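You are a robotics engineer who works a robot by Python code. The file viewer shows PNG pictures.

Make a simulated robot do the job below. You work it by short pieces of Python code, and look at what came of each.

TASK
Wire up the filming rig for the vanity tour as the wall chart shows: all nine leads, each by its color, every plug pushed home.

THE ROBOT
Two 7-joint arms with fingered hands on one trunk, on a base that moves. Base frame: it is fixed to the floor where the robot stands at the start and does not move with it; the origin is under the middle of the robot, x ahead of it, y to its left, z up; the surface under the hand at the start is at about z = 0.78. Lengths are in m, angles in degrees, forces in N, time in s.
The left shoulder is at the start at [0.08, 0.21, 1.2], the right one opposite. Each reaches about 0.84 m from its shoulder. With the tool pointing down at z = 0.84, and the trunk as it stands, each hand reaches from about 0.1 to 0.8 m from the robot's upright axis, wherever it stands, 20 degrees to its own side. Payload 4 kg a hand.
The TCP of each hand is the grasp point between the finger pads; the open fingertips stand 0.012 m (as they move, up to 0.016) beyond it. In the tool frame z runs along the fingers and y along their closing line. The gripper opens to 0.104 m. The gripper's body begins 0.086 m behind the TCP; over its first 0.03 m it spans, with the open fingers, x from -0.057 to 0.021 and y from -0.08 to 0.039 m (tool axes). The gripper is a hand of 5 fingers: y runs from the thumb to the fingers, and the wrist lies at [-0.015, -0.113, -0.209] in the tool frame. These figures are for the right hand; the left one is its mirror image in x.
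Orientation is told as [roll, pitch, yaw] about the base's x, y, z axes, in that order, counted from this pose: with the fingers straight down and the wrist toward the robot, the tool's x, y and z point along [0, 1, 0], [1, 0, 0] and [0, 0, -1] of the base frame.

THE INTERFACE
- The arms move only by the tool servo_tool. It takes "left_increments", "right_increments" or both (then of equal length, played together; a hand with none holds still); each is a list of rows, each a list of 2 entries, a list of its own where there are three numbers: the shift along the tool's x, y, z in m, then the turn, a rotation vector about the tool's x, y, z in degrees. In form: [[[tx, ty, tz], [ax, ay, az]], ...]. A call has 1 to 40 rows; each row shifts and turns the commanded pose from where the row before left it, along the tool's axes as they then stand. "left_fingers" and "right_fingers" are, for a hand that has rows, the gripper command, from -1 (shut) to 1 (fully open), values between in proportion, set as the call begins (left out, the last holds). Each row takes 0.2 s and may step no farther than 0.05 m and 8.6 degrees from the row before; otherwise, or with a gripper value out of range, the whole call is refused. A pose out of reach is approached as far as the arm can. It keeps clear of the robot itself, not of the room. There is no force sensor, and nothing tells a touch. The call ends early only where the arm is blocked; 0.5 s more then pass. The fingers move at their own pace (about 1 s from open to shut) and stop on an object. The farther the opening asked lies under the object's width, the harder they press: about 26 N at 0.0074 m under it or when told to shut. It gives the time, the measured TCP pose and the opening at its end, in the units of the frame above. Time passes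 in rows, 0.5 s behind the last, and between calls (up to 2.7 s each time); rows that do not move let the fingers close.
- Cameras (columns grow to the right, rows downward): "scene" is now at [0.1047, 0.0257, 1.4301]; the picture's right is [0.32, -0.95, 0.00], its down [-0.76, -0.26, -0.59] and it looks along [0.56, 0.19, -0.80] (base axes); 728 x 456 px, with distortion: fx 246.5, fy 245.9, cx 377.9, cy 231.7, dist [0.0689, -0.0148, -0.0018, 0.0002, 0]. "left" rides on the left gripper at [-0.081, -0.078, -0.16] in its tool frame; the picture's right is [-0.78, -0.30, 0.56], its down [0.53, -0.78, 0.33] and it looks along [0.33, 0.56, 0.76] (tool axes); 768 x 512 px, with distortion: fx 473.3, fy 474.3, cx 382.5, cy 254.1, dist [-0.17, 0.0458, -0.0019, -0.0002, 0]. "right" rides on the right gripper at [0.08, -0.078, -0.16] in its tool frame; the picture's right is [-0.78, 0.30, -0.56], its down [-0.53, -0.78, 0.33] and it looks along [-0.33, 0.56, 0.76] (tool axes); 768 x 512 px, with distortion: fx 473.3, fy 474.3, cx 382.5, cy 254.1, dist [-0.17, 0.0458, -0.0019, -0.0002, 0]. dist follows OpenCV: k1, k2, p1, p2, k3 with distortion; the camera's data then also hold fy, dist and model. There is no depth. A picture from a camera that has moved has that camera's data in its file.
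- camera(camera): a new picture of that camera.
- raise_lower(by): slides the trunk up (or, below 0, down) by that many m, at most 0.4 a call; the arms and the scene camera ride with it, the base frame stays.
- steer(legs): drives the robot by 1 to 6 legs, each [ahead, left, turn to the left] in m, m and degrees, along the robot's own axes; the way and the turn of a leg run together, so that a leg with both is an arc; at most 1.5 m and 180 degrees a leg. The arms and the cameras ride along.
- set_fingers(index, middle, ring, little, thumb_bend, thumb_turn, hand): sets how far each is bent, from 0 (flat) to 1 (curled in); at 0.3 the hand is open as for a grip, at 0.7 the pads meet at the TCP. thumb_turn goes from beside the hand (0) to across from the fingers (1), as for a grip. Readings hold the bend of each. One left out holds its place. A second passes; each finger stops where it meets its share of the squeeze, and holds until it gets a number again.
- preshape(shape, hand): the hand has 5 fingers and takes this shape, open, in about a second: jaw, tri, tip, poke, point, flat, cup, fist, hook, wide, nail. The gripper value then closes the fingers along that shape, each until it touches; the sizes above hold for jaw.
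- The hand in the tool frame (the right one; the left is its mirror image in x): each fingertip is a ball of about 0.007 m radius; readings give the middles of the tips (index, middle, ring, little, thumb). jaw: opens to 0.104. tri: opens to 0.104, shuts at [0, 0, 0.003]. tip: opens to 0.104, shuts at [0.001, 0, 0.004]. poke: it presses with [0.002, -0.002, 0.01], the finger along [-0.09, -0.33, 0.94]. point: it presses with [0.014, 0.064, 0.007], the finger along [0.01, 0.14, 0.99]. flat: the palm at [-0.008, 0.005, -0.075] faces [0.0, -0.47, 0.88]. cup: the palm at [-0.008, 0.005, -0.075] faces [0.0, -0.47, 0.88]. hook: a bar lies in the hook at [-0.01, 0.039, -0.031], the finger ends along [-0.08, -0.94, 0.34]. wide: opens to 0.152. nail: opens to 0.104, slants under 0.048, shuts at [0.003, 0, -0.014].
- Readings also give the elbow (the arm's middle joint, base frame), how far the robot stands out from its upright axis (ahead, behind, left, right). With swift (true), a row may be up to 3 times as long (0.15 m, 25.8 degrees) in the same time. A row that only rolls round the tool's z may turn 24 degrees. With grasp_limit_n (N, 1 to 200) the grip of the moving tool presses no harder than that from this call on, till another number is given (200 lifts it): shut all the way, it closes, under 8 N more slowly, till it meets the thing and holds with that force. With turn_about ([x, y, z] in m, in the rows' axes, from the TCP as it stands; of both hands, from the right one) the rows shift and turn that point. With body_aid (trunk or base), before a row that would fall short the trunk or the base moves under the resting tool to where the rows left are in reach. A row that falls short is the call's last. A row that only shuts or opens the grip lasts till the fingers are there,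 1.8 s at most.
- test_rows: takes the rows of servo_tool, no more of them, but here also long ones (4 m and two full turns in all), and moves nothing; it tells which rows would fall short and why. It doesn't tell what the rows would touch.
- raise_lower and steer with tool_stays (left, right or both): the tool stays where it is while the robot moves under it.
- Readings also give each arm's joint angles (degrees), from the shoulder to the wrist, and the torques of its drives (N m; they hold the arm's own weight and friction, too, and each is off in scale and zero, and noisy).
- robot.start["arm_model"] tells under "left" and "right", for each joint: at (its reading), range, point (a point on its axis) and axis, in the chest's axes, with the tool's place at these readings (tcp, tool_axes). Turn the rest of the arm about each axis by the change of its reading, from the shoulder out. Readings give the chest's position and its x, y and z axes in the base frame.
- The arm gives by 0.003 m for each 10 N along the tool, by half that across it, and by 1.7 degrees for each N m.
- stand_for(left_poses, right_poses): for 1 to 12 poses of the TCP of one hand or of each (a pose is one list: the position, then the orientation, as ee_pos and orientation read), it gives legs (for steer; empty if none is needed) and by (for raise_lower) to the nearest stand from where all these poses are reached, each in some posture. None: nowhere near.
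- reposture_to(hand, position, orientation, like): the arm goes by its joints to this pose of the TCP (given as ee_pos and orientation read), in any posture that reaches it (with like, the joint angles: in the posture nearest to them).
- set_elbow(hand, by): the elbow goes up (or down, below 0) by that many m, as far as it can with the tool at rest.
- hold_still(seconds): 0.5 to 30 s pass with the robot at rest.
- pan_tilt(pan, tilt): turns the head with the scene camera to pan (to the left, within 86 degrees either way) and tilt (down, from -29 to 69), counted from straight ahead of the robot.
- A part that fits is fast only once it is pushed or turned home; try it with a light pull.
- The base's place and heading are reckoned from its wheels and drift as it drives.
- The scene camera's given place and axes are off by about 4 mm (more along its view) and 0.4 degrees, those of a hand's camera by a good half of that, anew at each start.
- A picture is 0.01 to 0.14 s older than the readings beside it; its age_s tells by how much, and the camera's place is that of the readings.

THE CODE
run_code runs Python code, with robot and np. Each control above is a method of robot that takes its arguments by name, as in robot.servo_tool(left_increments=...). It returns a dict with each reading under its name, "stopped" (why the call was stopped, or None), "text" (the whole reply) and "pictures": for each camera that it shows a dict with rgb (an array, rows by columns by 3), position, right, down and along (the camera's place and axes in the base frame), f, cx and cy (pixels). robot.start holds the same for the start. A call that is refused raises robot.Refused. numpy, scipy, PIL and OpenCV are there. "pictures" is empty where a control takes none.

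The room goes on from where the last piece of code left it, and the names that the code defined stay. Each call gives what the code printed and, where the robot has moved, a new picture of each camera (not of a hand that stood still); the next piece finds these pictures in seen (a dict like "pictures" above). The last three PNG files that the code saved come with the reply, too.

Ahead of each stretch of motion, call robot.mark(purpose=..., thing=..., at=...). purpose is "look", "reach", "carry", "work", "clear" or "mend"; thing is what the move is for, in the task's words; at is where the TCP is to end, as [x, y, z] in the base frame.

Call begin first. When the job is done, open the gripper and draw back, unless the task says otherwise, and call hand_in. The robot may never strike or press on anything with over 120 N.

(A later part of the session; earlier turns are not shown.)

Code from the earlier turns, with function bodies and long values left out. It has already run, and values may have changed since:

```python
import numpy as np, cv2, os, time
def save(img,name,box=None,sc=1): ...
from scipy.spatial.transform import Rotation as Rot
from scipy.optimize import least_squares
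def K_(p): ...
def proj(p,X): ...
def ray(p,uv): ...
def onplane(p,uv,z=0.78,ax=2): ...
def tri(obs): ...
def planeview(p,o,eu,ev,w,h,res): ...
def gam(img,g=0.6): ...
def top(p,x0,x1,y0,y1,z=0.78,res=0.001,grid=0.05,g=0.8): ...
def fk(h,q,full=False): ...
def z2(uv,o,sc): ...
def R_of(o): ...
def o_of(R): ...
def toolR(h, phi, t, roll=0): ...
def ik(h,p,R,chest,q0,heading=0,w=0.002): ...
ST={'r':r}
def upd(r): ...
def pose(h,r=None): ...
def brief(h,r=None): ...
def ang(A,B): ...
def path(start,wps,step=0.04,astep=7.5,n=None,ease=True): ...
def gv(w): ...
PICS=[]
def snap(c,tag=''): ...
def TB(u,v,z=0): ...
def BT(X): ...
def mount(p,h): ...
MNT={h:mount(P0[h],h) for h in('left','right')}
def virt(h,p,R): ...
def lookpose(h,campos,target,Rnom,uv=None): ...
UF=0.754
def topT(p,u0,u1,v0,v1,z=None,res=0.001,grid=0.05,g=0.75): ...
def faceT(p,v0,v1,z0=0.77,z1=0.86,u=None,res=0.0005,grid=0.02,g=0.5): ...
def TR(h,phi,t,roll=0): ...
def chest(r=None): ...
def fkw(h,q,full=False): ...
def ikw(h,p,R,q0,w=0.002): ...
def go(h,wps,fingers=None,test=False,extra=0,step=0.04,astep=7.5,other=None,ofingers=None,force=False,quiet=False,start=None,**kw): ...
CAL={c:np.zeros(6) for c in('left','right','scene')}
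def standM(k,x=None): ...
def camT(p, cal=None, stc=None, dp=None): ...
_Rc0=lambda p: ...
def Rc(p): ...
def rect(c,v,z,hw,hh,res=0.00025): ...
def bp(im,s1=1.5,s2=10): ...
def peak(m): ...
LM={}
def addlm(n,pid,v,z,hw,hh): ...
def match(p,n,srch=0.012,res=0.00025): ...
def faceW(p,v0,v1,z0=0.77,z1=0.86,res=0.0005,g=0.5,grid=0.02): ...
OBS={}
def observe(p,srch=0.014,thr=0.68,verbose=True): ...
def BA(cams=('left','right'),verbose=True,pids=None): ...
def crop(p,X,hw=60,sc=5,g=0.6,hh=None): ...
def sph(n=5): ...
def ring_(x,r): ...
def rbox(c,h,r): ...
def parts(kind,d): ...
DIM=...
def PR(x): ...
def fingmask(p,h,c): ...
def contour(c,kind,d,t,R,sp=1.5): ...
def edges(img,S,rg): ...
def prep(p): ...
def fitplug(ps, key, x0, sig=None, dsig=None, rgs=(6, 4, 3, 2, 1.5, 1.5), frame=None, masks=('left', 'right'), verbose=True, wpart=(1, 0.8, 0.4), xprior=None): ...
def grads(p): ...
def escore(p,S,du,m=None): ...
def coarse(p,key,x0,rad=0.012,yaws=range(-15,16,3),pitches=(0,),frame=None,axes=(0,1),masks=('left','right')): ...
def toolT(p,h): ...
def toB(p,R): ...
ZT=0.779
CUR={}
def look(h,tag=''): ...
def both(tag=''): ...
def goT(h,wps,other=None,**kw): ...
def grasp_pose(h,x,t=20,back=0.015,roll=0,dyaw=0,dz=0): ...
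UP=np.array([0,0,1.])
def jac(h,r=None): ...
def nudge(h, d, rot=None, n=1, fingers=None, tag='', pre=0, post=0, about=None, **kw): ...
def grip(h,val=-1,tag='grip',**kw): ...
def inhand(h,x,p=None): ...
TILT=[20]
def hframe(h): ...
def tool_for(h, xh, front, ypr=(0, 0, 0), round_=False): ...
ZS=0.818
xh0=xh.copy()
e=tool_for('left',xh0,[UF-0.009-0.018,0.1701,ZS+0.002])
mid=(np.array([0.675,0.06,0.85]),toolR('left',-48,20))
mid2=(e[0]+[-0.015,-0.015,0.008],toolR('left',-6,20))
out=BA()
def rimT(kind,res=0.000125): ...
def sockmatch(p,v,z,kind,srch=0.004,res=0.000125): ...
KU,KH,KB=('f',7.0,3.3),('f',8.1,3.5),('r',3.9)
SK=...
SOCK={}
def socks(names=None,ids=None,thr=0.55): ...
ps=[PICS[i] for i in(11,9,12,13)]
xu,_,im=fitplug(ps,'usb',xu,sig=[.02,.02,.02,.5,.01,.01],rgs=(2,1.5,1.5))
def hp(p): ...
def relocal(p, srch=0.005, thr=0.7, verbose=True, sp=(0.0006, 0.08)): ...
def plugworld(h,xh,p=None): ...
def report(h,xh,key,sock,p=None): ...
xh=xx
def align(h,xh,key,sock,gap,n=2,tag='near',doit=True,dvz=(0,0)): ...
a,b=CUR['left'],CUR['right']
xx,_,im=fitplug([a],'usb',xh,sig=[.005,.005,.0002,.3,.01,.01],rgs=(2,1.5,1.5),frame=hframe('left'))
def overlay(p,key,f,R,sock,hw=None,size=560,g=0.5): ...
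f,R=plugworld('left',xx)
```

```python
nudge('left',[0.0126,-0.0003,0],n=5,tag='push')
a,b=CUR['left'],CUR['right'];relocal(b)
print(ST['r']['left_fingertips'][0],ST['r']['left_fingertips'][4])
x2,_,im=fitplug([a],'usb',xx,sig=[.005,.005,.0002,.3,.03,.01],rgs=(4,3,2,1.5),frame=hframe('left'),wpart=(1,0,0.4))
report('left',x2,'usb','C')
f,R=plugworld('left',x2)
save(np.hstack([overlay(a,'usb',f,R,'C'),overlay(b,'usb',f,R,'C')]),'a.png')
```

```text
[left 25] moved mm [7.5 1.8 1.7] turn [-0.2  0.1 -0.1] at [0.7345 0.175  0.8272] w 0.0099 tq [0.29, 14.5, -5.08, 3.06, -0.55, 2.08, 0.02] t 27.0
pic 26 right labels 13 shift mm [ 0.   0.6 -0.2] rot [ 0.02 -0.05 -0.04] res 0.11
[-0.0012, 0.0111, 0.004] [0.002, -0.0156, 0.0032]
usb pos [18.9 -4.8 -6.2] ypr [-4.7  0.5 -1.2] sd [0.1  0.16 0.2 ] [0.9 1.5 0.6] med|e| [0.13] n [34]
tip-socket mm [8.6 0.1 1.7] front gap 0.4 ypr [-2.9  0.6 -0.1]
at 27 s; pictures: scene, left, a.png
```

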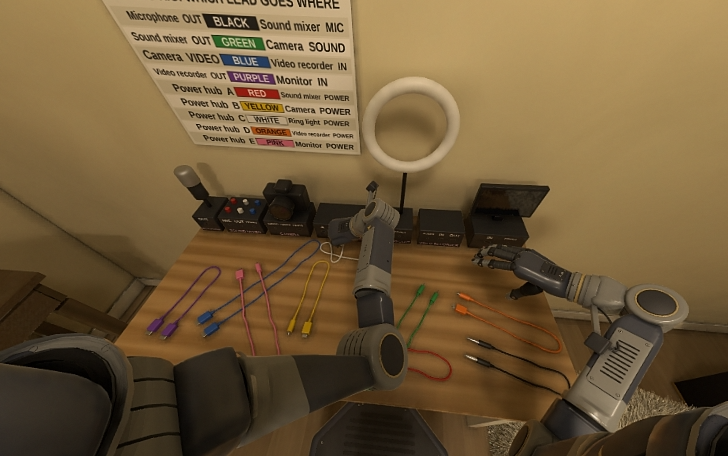

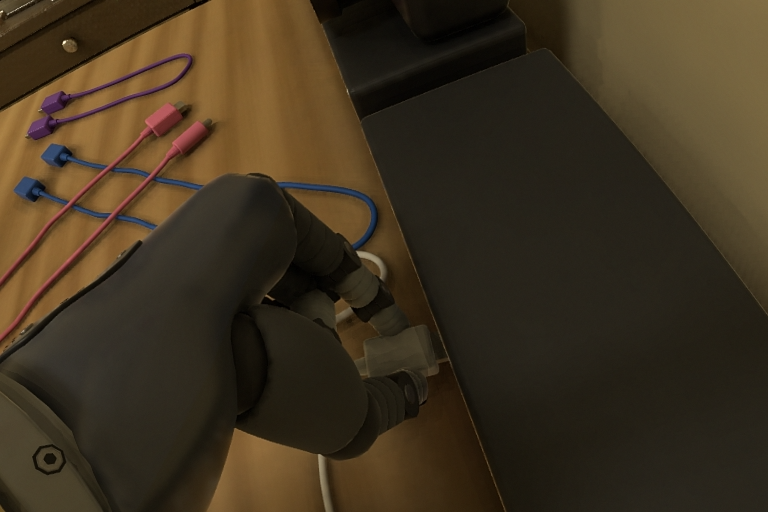

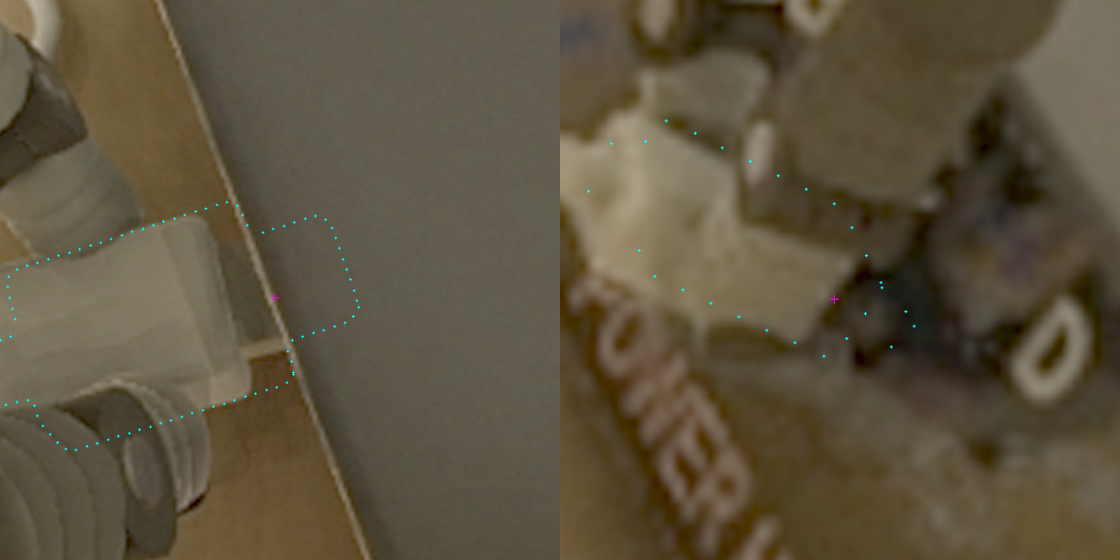

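```python
def force(h,p1,p0):
    J=jac(h,p1['r']);dt=np.array(p1['r'][h+'_joint torques'])-np.array(p0['r'][h+'_joint torques'])
    w=1/np.array([0.6,0.7,0.5,0.5,0.2,0.2,0.12]);F=np.linalg.lstsq(J[:3].T*w[:,None],dt*w,rcond=None)[0]
    print('force on plug (u,v,z)',F.round(1),'resid',(dt-J[:3].T@F).round(2));return F
force('left',PICS[25],PICS[23])
_contour=contour
def contour(c,kind,d,t,R,sp=1.5):
    S=_contour(c,kind,d,t,R,sp)
    if t[0]>UF-0.03 and t[2]>0.80 and len(S):
        PP=parts(kind,d);of=np.cumsum([0]+[len(P) for P in PP]);V=np.vstack(PP);k=S[:,0].astype(int)
        X=t+(V[of[k]+S[:,1].astype(int)]*(1-S[:,3:4])+V[of[k]+S[:,2].astype(int)]*S[:,3:4])@R.T
        C=c['position'];lam=np.clip((0.854-X[:,2])/(C[2]-X[:,2]),0,1)
        S=S[(X[:,0]<UF-0.0005)&(X[:,0]+lam*(C[0]-X[:,0])<UF-0.0008)]
    return S
x0=xx.copy();x0[0]-=0.0035;x0[3]-=0.09
x0=coarse(a,'usb',x0,rad=0.003,yaws=range(-6,7,2),frame=hframe('left'))
x2,_,im=fitplug([a],'usb',x0,sig=[.005,.005,.0002,.3,.03,.03],rgs=(2,1.5,1.5),frame=hframe('left'))
report('left',x2,'usb','C')
x3,_,im=fitplug([a,b],'usb',x2,sig=[.005,.005,.002,.3,.1,.1],rgs=(2,1.5,1.5),frame=hframe('left'))
report('left',x3,'usb','C')
f,R=plugworld('left',x2)
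save(np.hstack([overlay(a,'usb',f,R,'C'),overlay(b,'usb',f,R,'C')]),'a.png')
save(np.hstack([crop(PICS[23],hp(PICS[23])[0],70,5,0.45)[0],crop(a,hp(a)[0],70,5,0.45)[0]]),'b.png')
```

```text
force on plug (u,v,z) [ 8.7 -1.4 -1.4] resid [ 0.12  0.33 -0.02 -0.49 -0.07 -0.06  0.11]
usb pos [14.4 -4.6 -6.2] ypr [-7.8  0.8 -0.5] sd [0.11 0.13 0.2 ] [0.7 1.4 1.5] med|e| [0.22] n [62]
tip-socket mm [ 4.  -0.4  1.7] front gap 5.0 ypr [-6.   1.   0.5]
usb pos [14.3 -4.9 -5.5] ypr [-9.  -1.9  2.1] sd [0.14 0.32 0.75] [1.1 2.5 2.1] med|e| [0.18, 1.71] n [60, 14]
tip-socket mm [ 3.9 -0.9  2.8] front gap 5.0 ypr [-7.3 -1.7  3.1]
at 27 s; pictures: a.png, b.png
```

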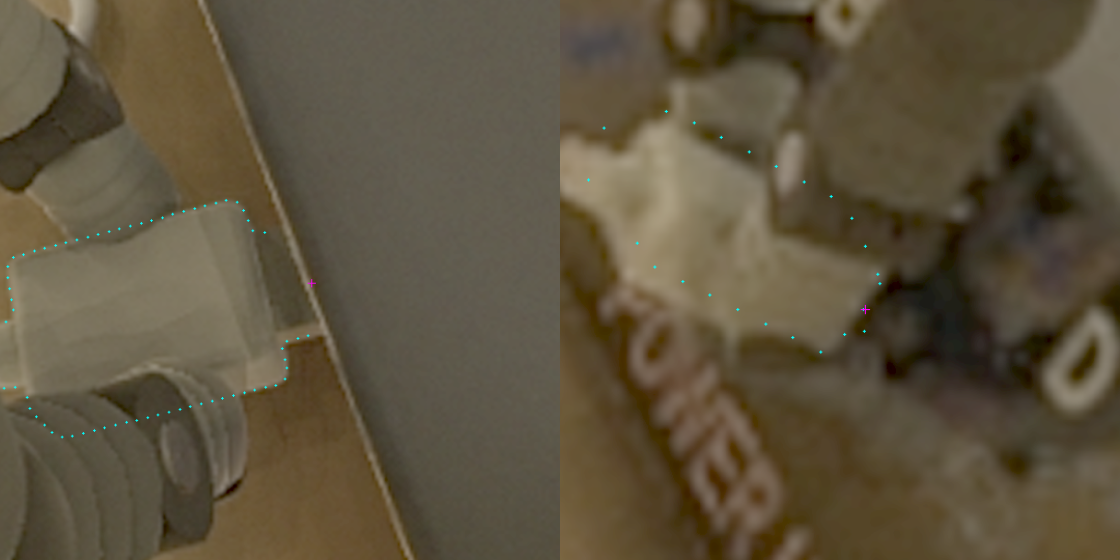

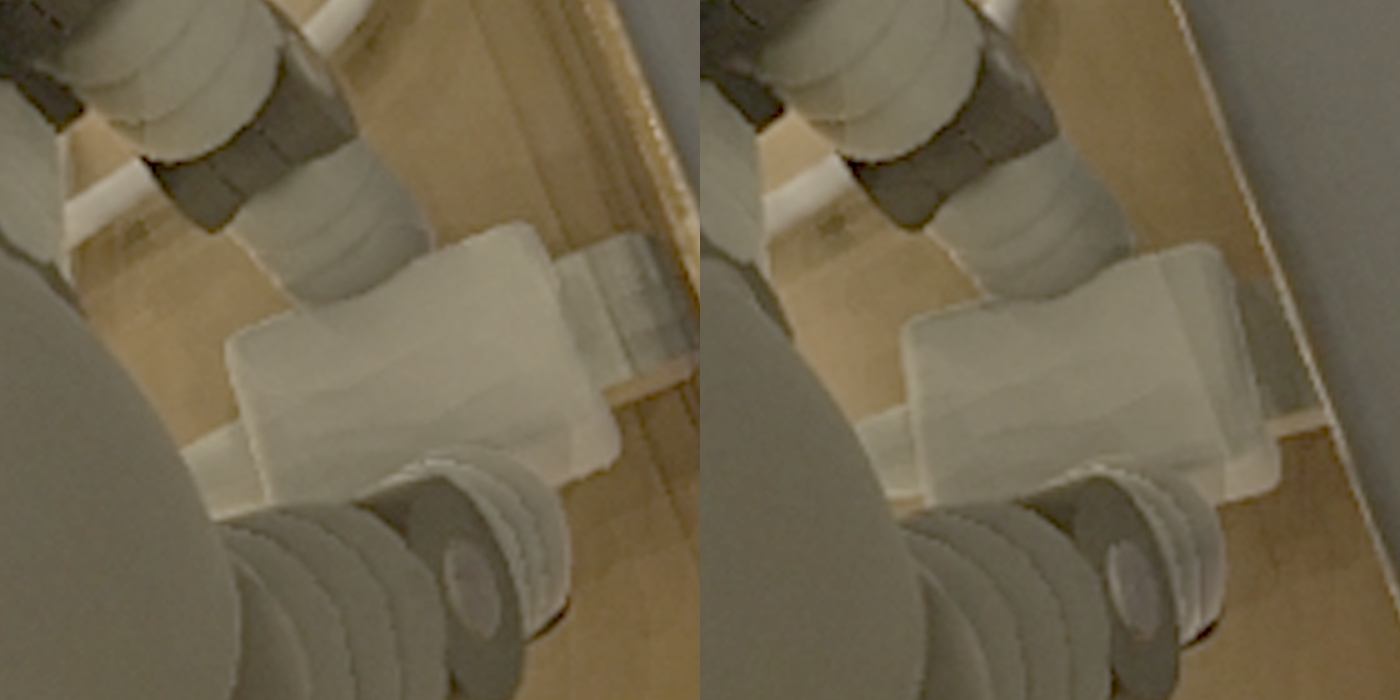

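```python
print(PICS[23]['r']['left_bend'],PICS[25]['r']['left_bend'])
def turn_about(h,piv,rot,d,**kw):
    p,R=hp(CUR[h]);Q=Rot.from_rotvec(np.radians(rot)).as_matrix()
    return nudge(h,Q@(p-piv)+piv-p+np.array(d),rot,**kw)
turn_about('left',SOCK['C'],[0,0,8],[0.002,0,-0.0015],n=4,tag='push2')
def state(h,key,sock,x0,ref,zs=0.0003,show=True,rad=0.004,yaws=range(-10,11,2)):
    a=CUR[h];b=a['mate'];relocal(b,verbose=False)
    print('tips',(np.array(a['r'][h+'_fingertips'])[[0,4]]*1e3).round(1).tolist())
    if ref is not None: force(h,a,ref)
    x1=coarse(a,key,x0,rad=rad,yaws=yaws,frame=hframe(h)) if rad else x0
    x2,_,im=fitplug([a],key,x1,sig=[.005,.005,zs,.3,.03,.03],rgs=(2,1.5,1.5),frame=hframe(h))
    report(h,x2,key,sock);f,R=plugworld(h,x2)
    if show: save(np.hstack([overlay(a,key,f,R,sock),overlay(b,key,f,R,sock)]),'a.png')
    return x2
x2=state('left','usb','C',x2,PICS[23])
```

```text
[0.66, 1.0, 1.0, 1.0, 0.64, 1.0] [0.66, 1.0, 1.0, 1.0, 0.64, 1.0]
[left 27] moved mm [ 1.9 -2.5 -1.7] turn [ 0.3 -0.1  7.9] at [0.7364 0.1725 0.8255] w 0.0098 tq [0.63, 15.11, -5.1, 3.8, -0.84, 2.8, 0.16] t 28.0
tips [[-1.2, 11.1, 4.0], [1.4, -15.0, 2.7]]
force on plug (u,v,z) [11.5 -0.5 -1.3] resid [-0.15  0.32  0.38 -0.19 -0.04 -0.03  0.18]
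usb pos [13.8 -4.6 -6.2] ypr [-9.3  0.6 -0.7] sd [0.23 0.19 0.3 ] [0.9 1.6 1.6] med|e| [0.19] n [35]
tip-socket mm [ 5.8  0.  -0. ] front gap 3.2 ypr [0.3 0.8 0.6]
at 28 s; pictures: scene, left, a.png
```

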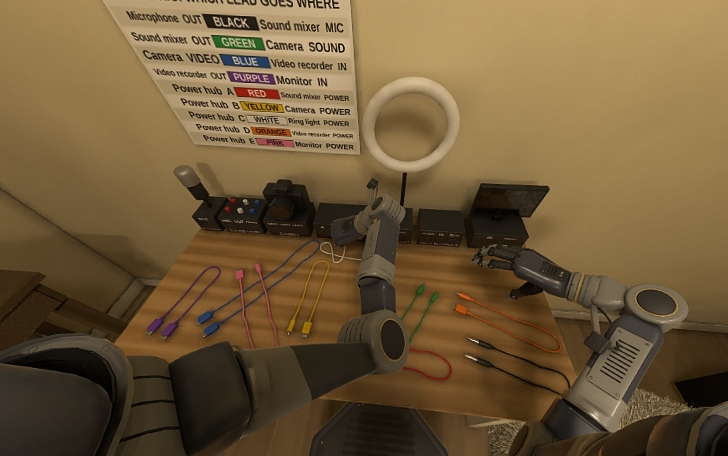

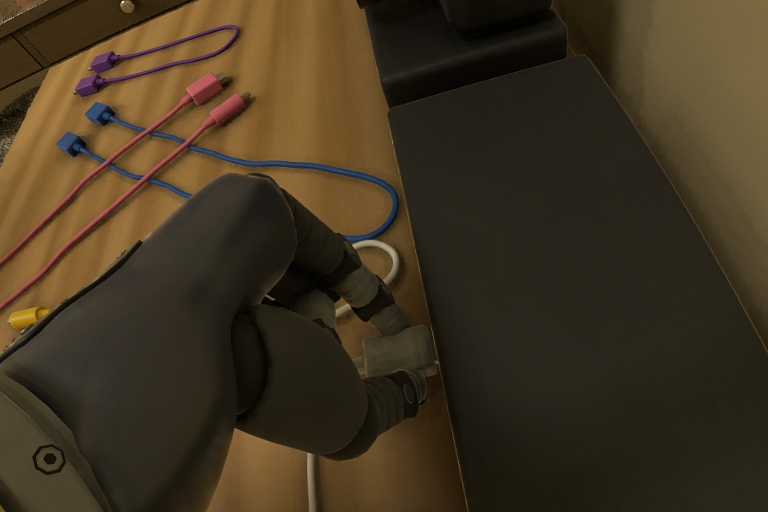

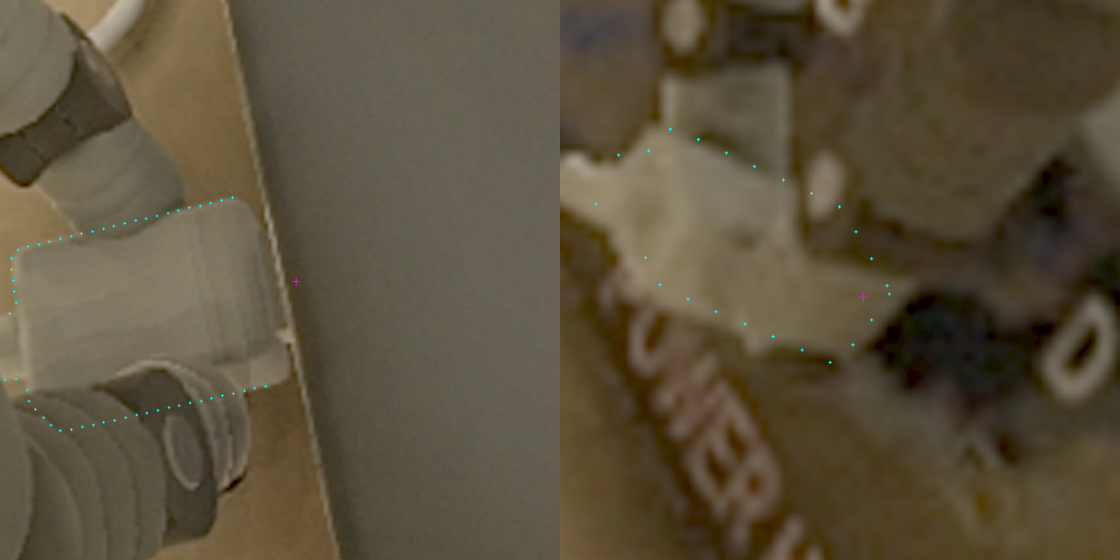

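```python
turn_about('left',SOCK['C'],[0,0,1],[0.0045,0,-0.0003],n=3,tag='push3')
x2=state('left','usb','C',x2,PICS[23],rad=0.002,yaws=range(-4,5,2))
save(np.hstack([crop(PICS[27],hp(PICS[27])[0],70,5,0.45)[0],crop(CUR['left'],hp(CUR['left'])[0],70,5,0.45)[0]]),'b.png')
```

```text
[left 29] moved mm [ 3.7 -2.   0.4] turn [-0.   0.2  1.4] at [0.7401 0.1704 0.8259] w 0.0104 tq [1.96, 14.98, -4.89, 3.4, -0.99, 2.9, 0.19] t 29.0
tips [[-1.8, 12.4, 3.7], [1.5, -15.1, 3.1]]
force on plug (u,v,z) [12.7  1.  -2.8] resid [ 0.34  0.8   0.26 -0.68 -0.04 -0.09  0.19]
usb pos [14.2 -4.1 -6.2] ypr [-7.3  0.6 -0.7] sd [0.53 1.44 0.3 ] [3.5 1.7 1.7] med|e| [0.12] n [18]
tip-socket mm [ 9.8 -0.6  0.3] front gap -0.8 ypr [3.7 0.9 0.6]
at 29 s; pictures: scene, left, a.png, b.png
```

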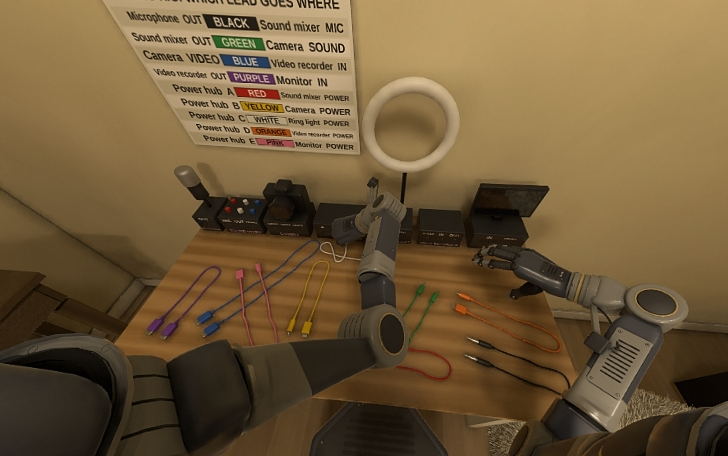

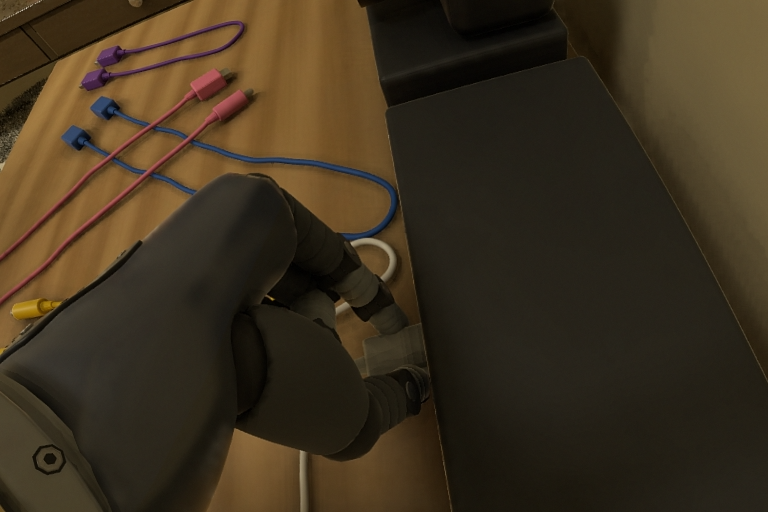

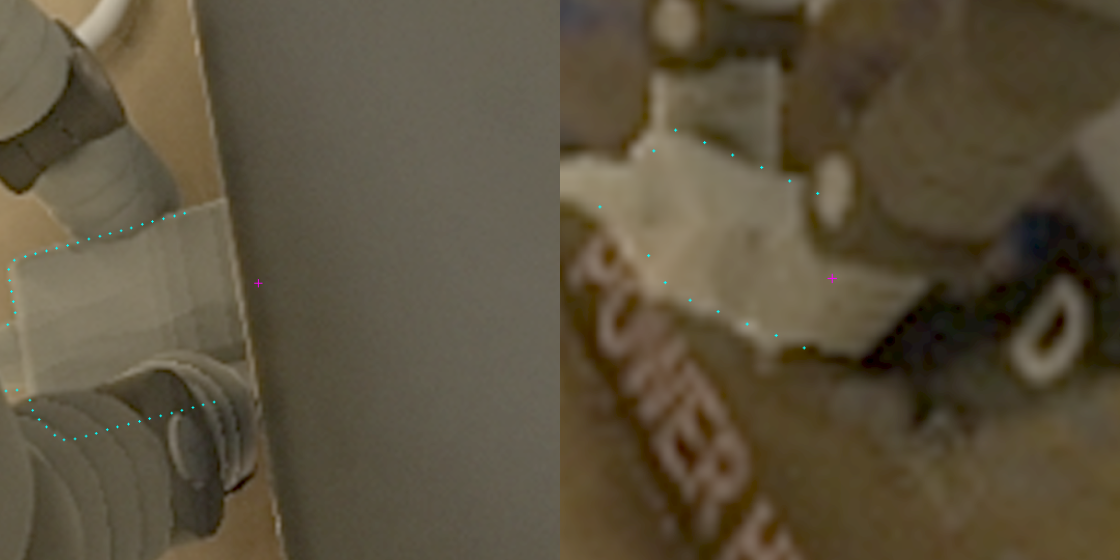

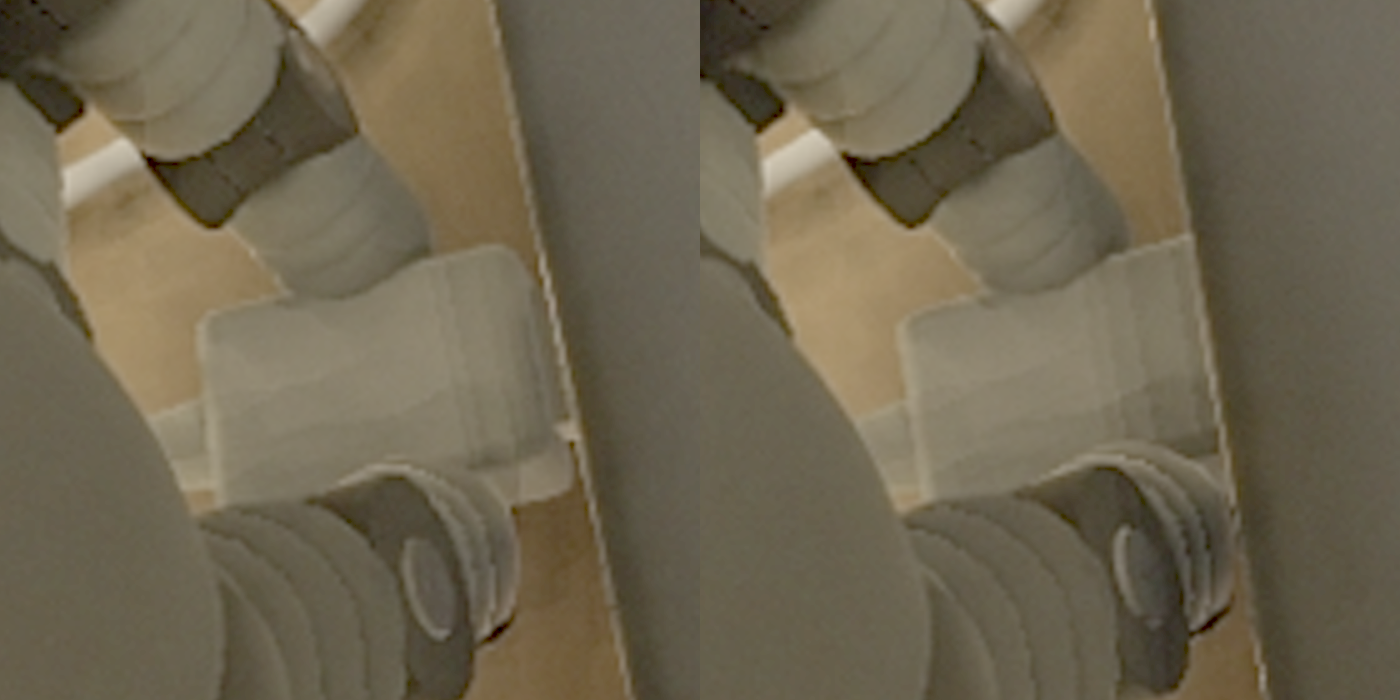

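```python
nudge('left',[0.003,0,0],n=2,tag='push4')
x2=state('left','usb','C',x2,PICS[23],rad=0.0,yaws=[0])
save(np.hstack([crop(PICS[29],hp(PICS[29])[0],70,5,0.45)[0],crop(CUR['left'],hp(CUR['left'])[0],70,5,0.45)[0]]),'b.png')
```

```text
[left 31] moved mm [1.  0.6 1.6] turn [ 0.  -0.1  0.2] at [0.7411 0.1711 0.8275] w 0.0104 tq [0.83, 15.48, -4.72, 2.87, -0.6, 2.67, -0.01] t 29.8
tips [[-1.8, 12.4, 3.7], [4.1, -14.6, 2.4]]
force on plug (u,v,z) [11.  -1.2 -2.5] resid [ 0.46  1.02  0.37 -0.65 -0.05 -0.06  0.07]
usb pos [13.8 -4.3 -6.2] ypr [-9.9  0.6 -0.6] sd [0.29 0.75 0.3 ] [1.5 1.7 1.7] med|e| [0.1] n [21]
tip-socket mm [10.4 -0.5  1.9] front gap -1.4 ypr [1.2 0.9 0.7]
at 30 s; pictures: scene, a.png, b.png
```

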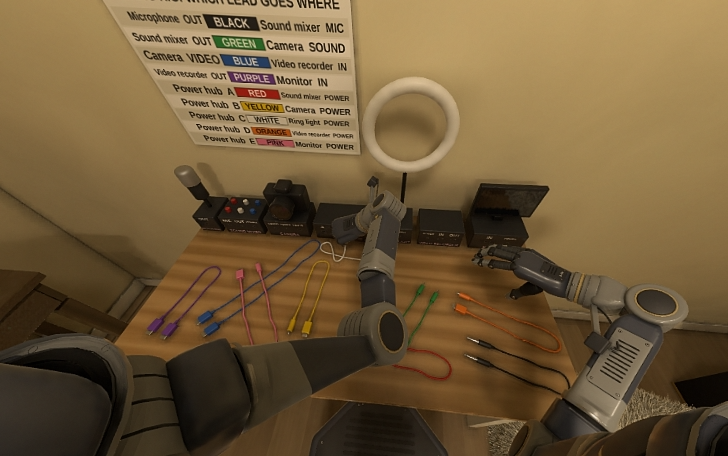

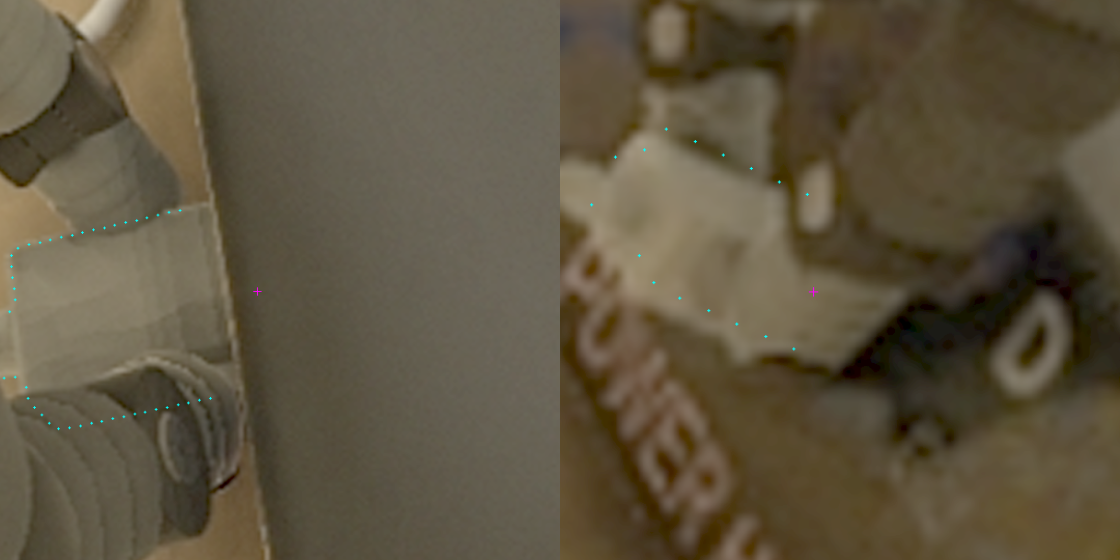

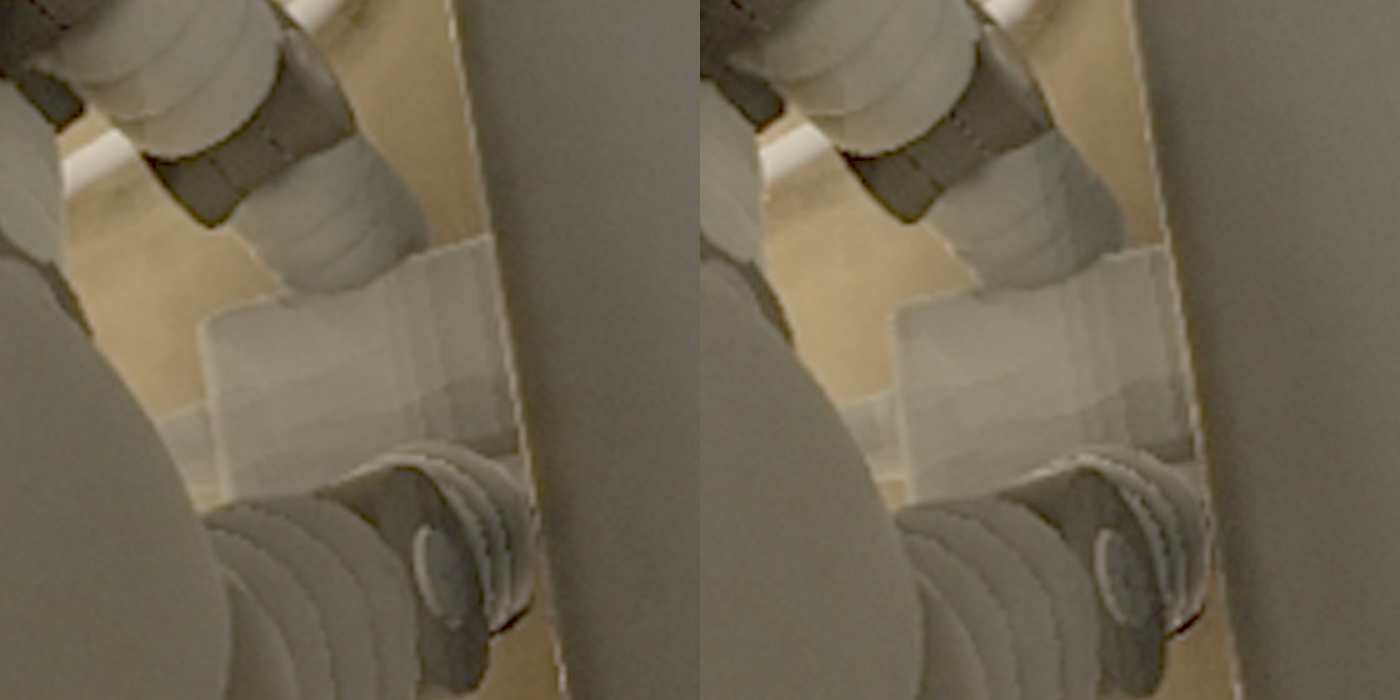

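```python
turn_about('left',SOCK['C'],[0,0,-8],[-0.0125,0,0],n=3,tag='pull')
x2[3]+=0.12;x2[0]+=0.003
x2=state('left','usb','C',x2,PICS[23],rad=0.003)
```

```text
[left 33] moved mm [-2.7 -0.1 -3.1] turn [-0.3 -0.6 -8.4] at [0.7383 0.1709 0.8243] w 0.0109 tq [-0.62, 10.46, -1.99, 3.4, -0.74, -1.03, -0.39] t 30.6
tips [[-1.8, 12.4, 3.7], [0.5, -14.9, 2.6]]
force on plug (u,v,z) [-5.6 -0.3 -1.1] resid [-0.52 -0.18  0.32  0.08 -0.06  0.03  0.1 ]
usb pos [15.2 -2.3 -6.1] ypr [-2.4  0.7 -1.2] sd [0.17 0.21 0.3 ] [1.  1.7 1.7] med|e| [0.25] n [38]
tip-socket mm [ 8.7 -0.8 -0.8] front gap 0.3 ypr [ 0.4  0.1 -0.2]
at 31 s; pictures: scene, left, a.png
```

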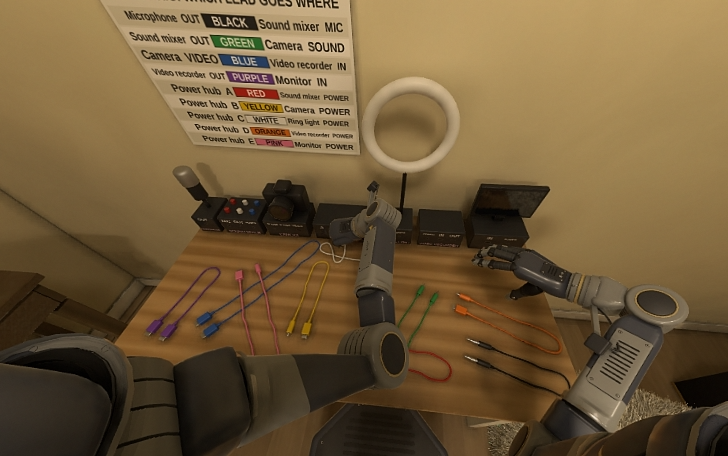

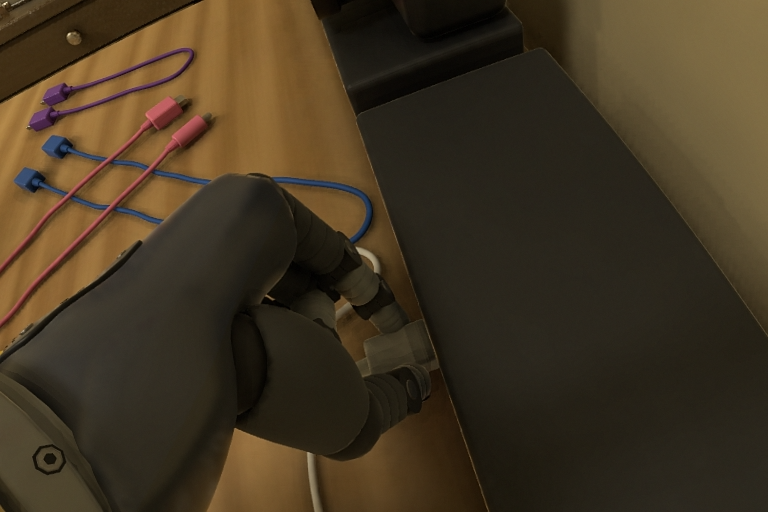

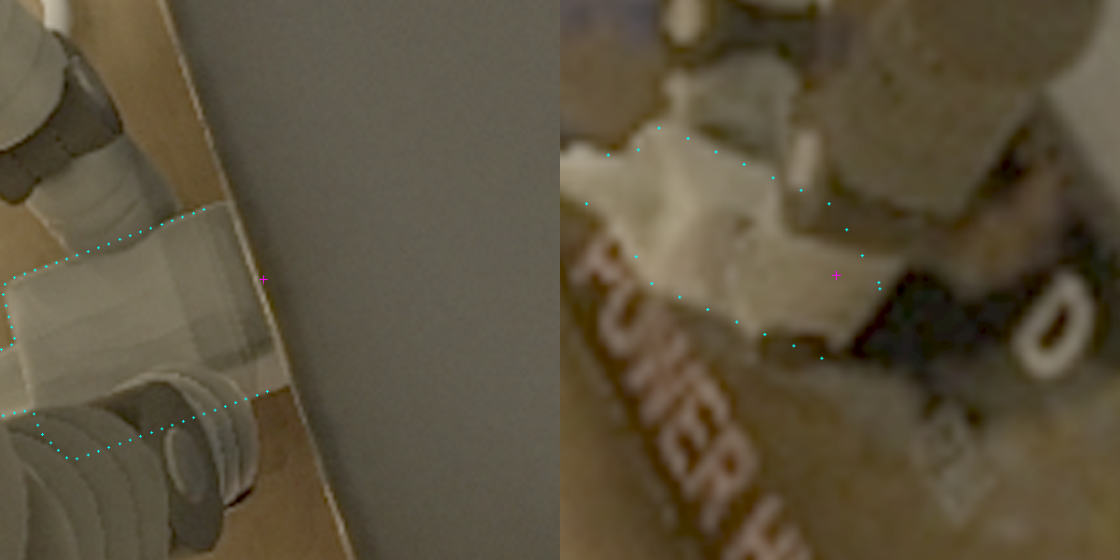

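```python
robot.mark(purpose="clear",thing="white lead, flat plug",at=toB([0.70,0.15,0.87],np.eye(3))[0].tolist())
p,R=hp(CUR['left'])
nudge('left',[0.002,0,0],fingers=gv(0.030),tag='open',post=1)
r=goT('left',[(p+[-0.006,0,0.025],R,0.015),(p+[-0.04,-0.02,0.05],toolR('left',-18,20))],tag='off')
a,b=CUR['left'],CUR['right'];relocal(a);relocal(b)
xw,_,im=fitplug([a,b],'usb',np.r_[SOCK['C'],0,0,0],sig=[.005,.002,.002,.1,.1,.1],rgs=(3,2,1.5,1.5))
ims=[]
for i in (28,30,32,34,36,38):
    ims.append(gam(cv2.resize(PICS[i]['rgb'][115:160,245:295],None,fx=8,fy=8,interpolation=cv2.INTER_CUBIC),0.45))
save(im,'a.png');save(np.vstack([np.hstack(ims[:3]),np.hstack(ims[3:])]),'b.png')
```

```text
[left 35] moved mm [ 0.1  2.4 -0.2] turn [0.1 0.3 0.2] at [0.7384 0.1734 0.8241] w 0.0283 tq [0.47, 13.13, -3.66, 3.84, -0.9, 0.19, -0.27] t 31.6
[left 37] rows 6 err mm [-1.5 -1.1 -0.1] deg 0.44 at [0.6968 0.1498 0.8743] w 0.0308 q [-66, 44, 66, 87, -69, -74, 76] elb [0.29 0.04 0.98] t 33.3
pic 37 left labels 6 shift mm [-0.1  0.3  0.1] rot [ 0.02 -0.04 -0.03] res 0.18
pic 38 right labels 13 shift mm [-0.5 -0.4  0.2] rot [ 0.05 -0.07 -0.02] res 0.1
usb pos [753.4 170.  819.7] ypr [ 0.4 -1.5 -1.4] sd [0.1  0.18 0.34] [0.6 1.1 1.6] med|e| [0.21, 0.26] n [129, 47]
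at 33 s; pictures: scene, left, a.png, b.png
```

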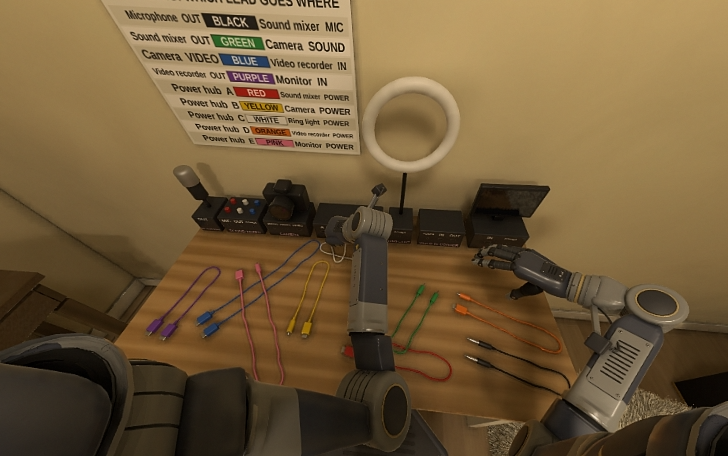

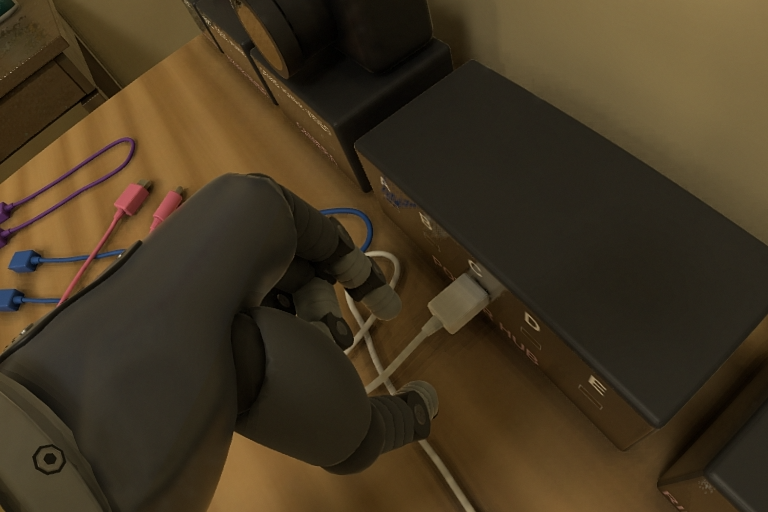

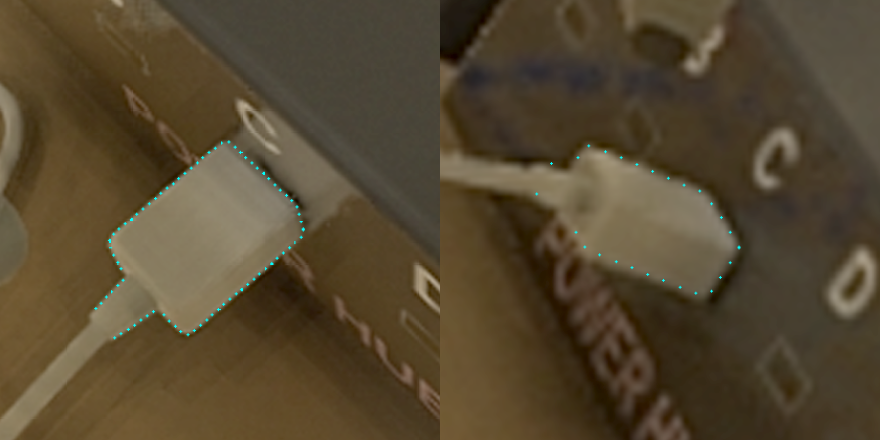

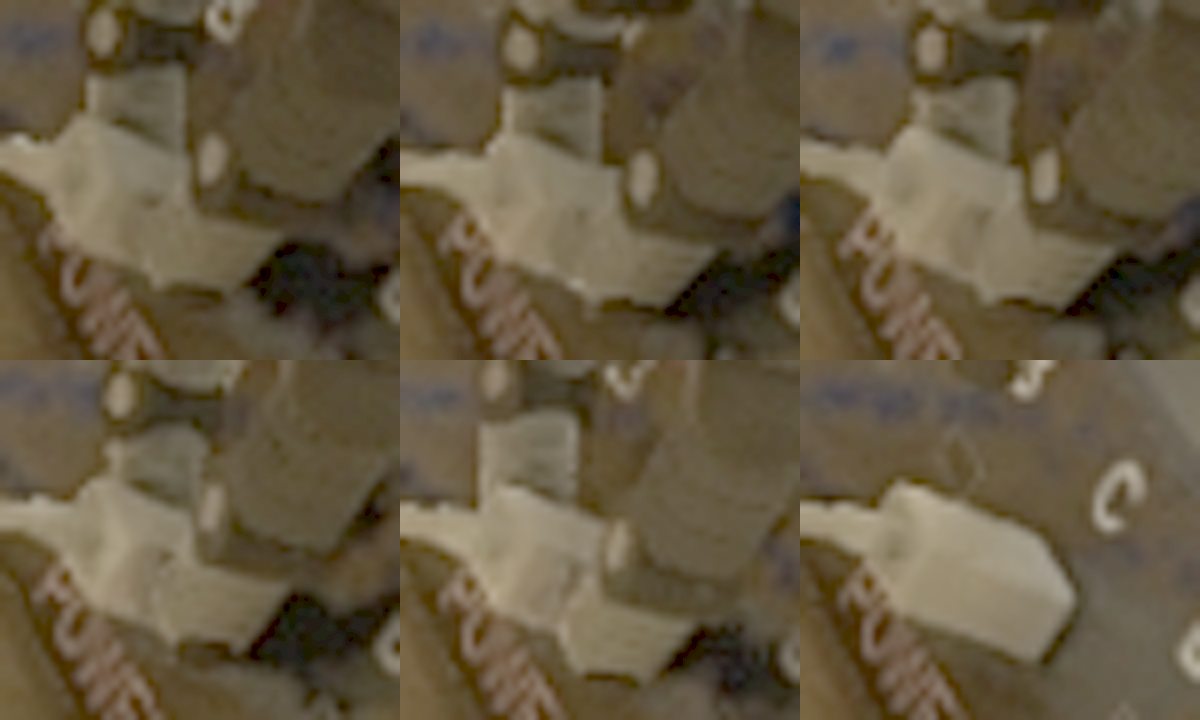

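```python
for n in SOCK: SOCK[n][2]+=0.0004
def topW(p,u0,u1,v0,v1,z=None,res=0.001,grid=0.05,g=0.7):
    z=ZT+0.006 if z is None else z
    w=int(round((v1-v0)/res));h=int(round((u1-u0)/res))
    im=gam(planeview(camT(p),[u1,v1,z],[0,-1,0],[-1,0,0],w,h,res),g).copy()
    for x in np.arange(np.ceil(u0/grid)*grid,u1,grid):
        v=int(round((u1-x)/res)); cv2.putText(im,'%.2f'%x,(2,v+4),0,0.4,(0,255,255),1)
        for y in np.arange(np.ceil(v0/grid)*grid,v1,grid): cv2.drawMarker(im,(int(round((v1-y)/res)),v),(0,255,255),0,5,1)
    for y in np.arange(np.ceil(v0/grid)*grid,v1,grid): cv2.putText(im,'%.2f'%y,(int(round((v1-y)/res))-14,12),0,0.4,(0,255,255),1)
    return im
save(topW(b,0.55,0.78,-0.2,0.3,res=0.0005),'a.png')
def find(p,key,u,v,yaw,rad=0.012,yaws=range(-15,16,3),extra=(),name='b.png',show=True,free=False):
    H=DIM[key][1][2 if DIM[key][0]=='flat' else 1]
    x0=coarse(p,key,[u,v,ZT+0.0004+H/2,np.radians(yaw),0,0],rad=rad,yaws=yaws)
    x,_,im=fitplug([p]+list(extra),key,x0,sig=[.02,.02,.005 if free else .0004,.5,.1 if free else .015,.1 if free else .015],rgs=(2.5,2,1.5))
    if show: save(im,name)
    return x
xb=find(b,'bar',0.657,-0.055,-105,rad=0.02)
```

```text
numpy/_core/fromnumeric.py:3860: RuntimeWarning: Mean of empty slice.
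  return _methods._mean(a, axis=axis, dtype=dtype,
numpy/_core/_methods.py:144: RuntimeWarning: invalid value encountered in scalar divide
  ret = ret.dtype.type(ret / rcount)
bar pos [636.9 -37.5 785.8] ypr [-89.9  -0.    0. ] sd [16.37 19.98  0.4 ] [26.5  0.9  0. ] med|e| [nan] n [0]
at 33 s; pictures: a.png, b.png
```

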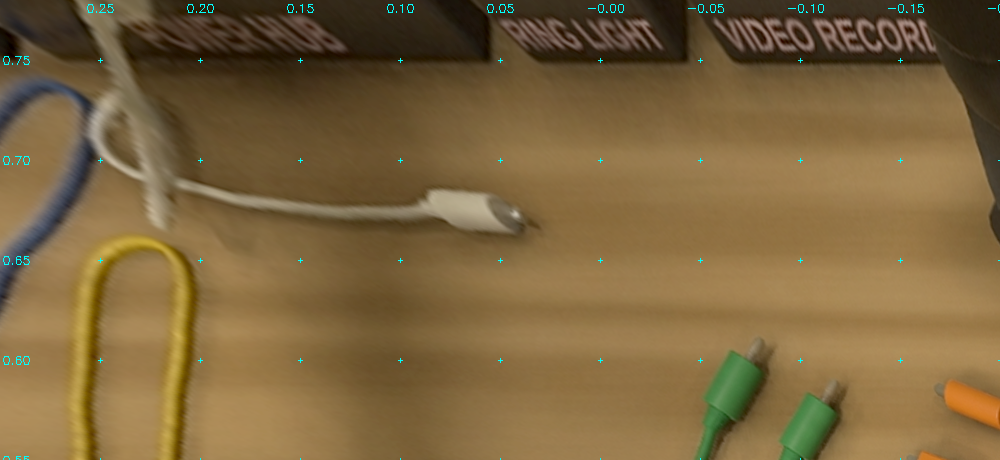

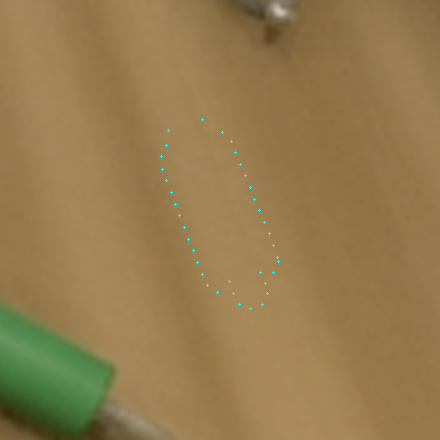

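```python
xb=find(b,'bar',0.672,0.047,-95,rad=0.012)
TILT[0]=30
g,R=grasp_pose('left',xb,t=30,dz=-0.001);print(g)
robot.mark(purpose="reach",thing="white lead, round plug",at=toB(g,R)[0].tolist())
r=goT('left',[(np.array([0.672,0.09,0.86]),toolR('left',-70,27)),(g+0.025*UP,R,0.025),(g,R,0.012)],fingers=gv(0.025),tag='at')
a,b=CUR['left'],CUR['right'];relocal(a);relocal(b)
xb,_,im=fitplug([a,b],'bar',xb,sig=[.01,.01,.002,.3,.02,.02],rgs=(4,3,2,1.5))
xh=inhand('left',xb);print((xh[:3]*1e3).round(1),np.degrees(xh[3:]).round(1),r['left_fingertips'],r['left_joint torques'])
save(np.hstack([im,cv2.resize(crop(b,g+[0,0.01,0.025],60,4)[0],(440,440))]),'a.png')
```

```text
bar pos [672.3  46.4 785.8] ypr [-94.7  -0.1   0. ] sd [0.61 1.07 0.4 ] [1.5 0.8 0. ] med|e| [0.12] n [47]
[0.6736 0.0632 0.7887]
[left 39] rows 14 err mm [0.1 1.1 4.1] deg 0.29 at [0.6737 0.0643 0.7928] w 0.0254 q [-54, 23, 64, 85, 16, -65, -11] elb [0.28 0.13 0.92] t 36.3
pic 39 left labels 9 shift mm [ 0.5  0.2 -0.8] rot [-0.01 -0.01 -0.03] res 0.21
pic 40 right labels 9 shift mm [-0.4 -0.4 -0.1] rot [-0.05 -0.04 -0.02] res 0.12
bar pos [672.1  46.5 786.2] ypr [-94.    0.3  -0. ] sd [0.17 0.1  0.37] [0.4 0.9 0. ] med|e| [0.15, 0.27] n [144, 42]
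[18.1 -0.6 -5.9] [0.6 0.5 0.2] [[-0.0016, 0.0199, 0.0036], [0.0088, -0.0034, -0.048], [0.0253, -0.0073, -0.0544], [0.0364, -0.0073, -0.062], [-0.0011, -0.0211, 0.003]] [-0.18, 6.31, -1.39, 1.91, -0.2, -0.02, -0.42]
at 36 s; pictures: scene, left, b.png, a.png
```

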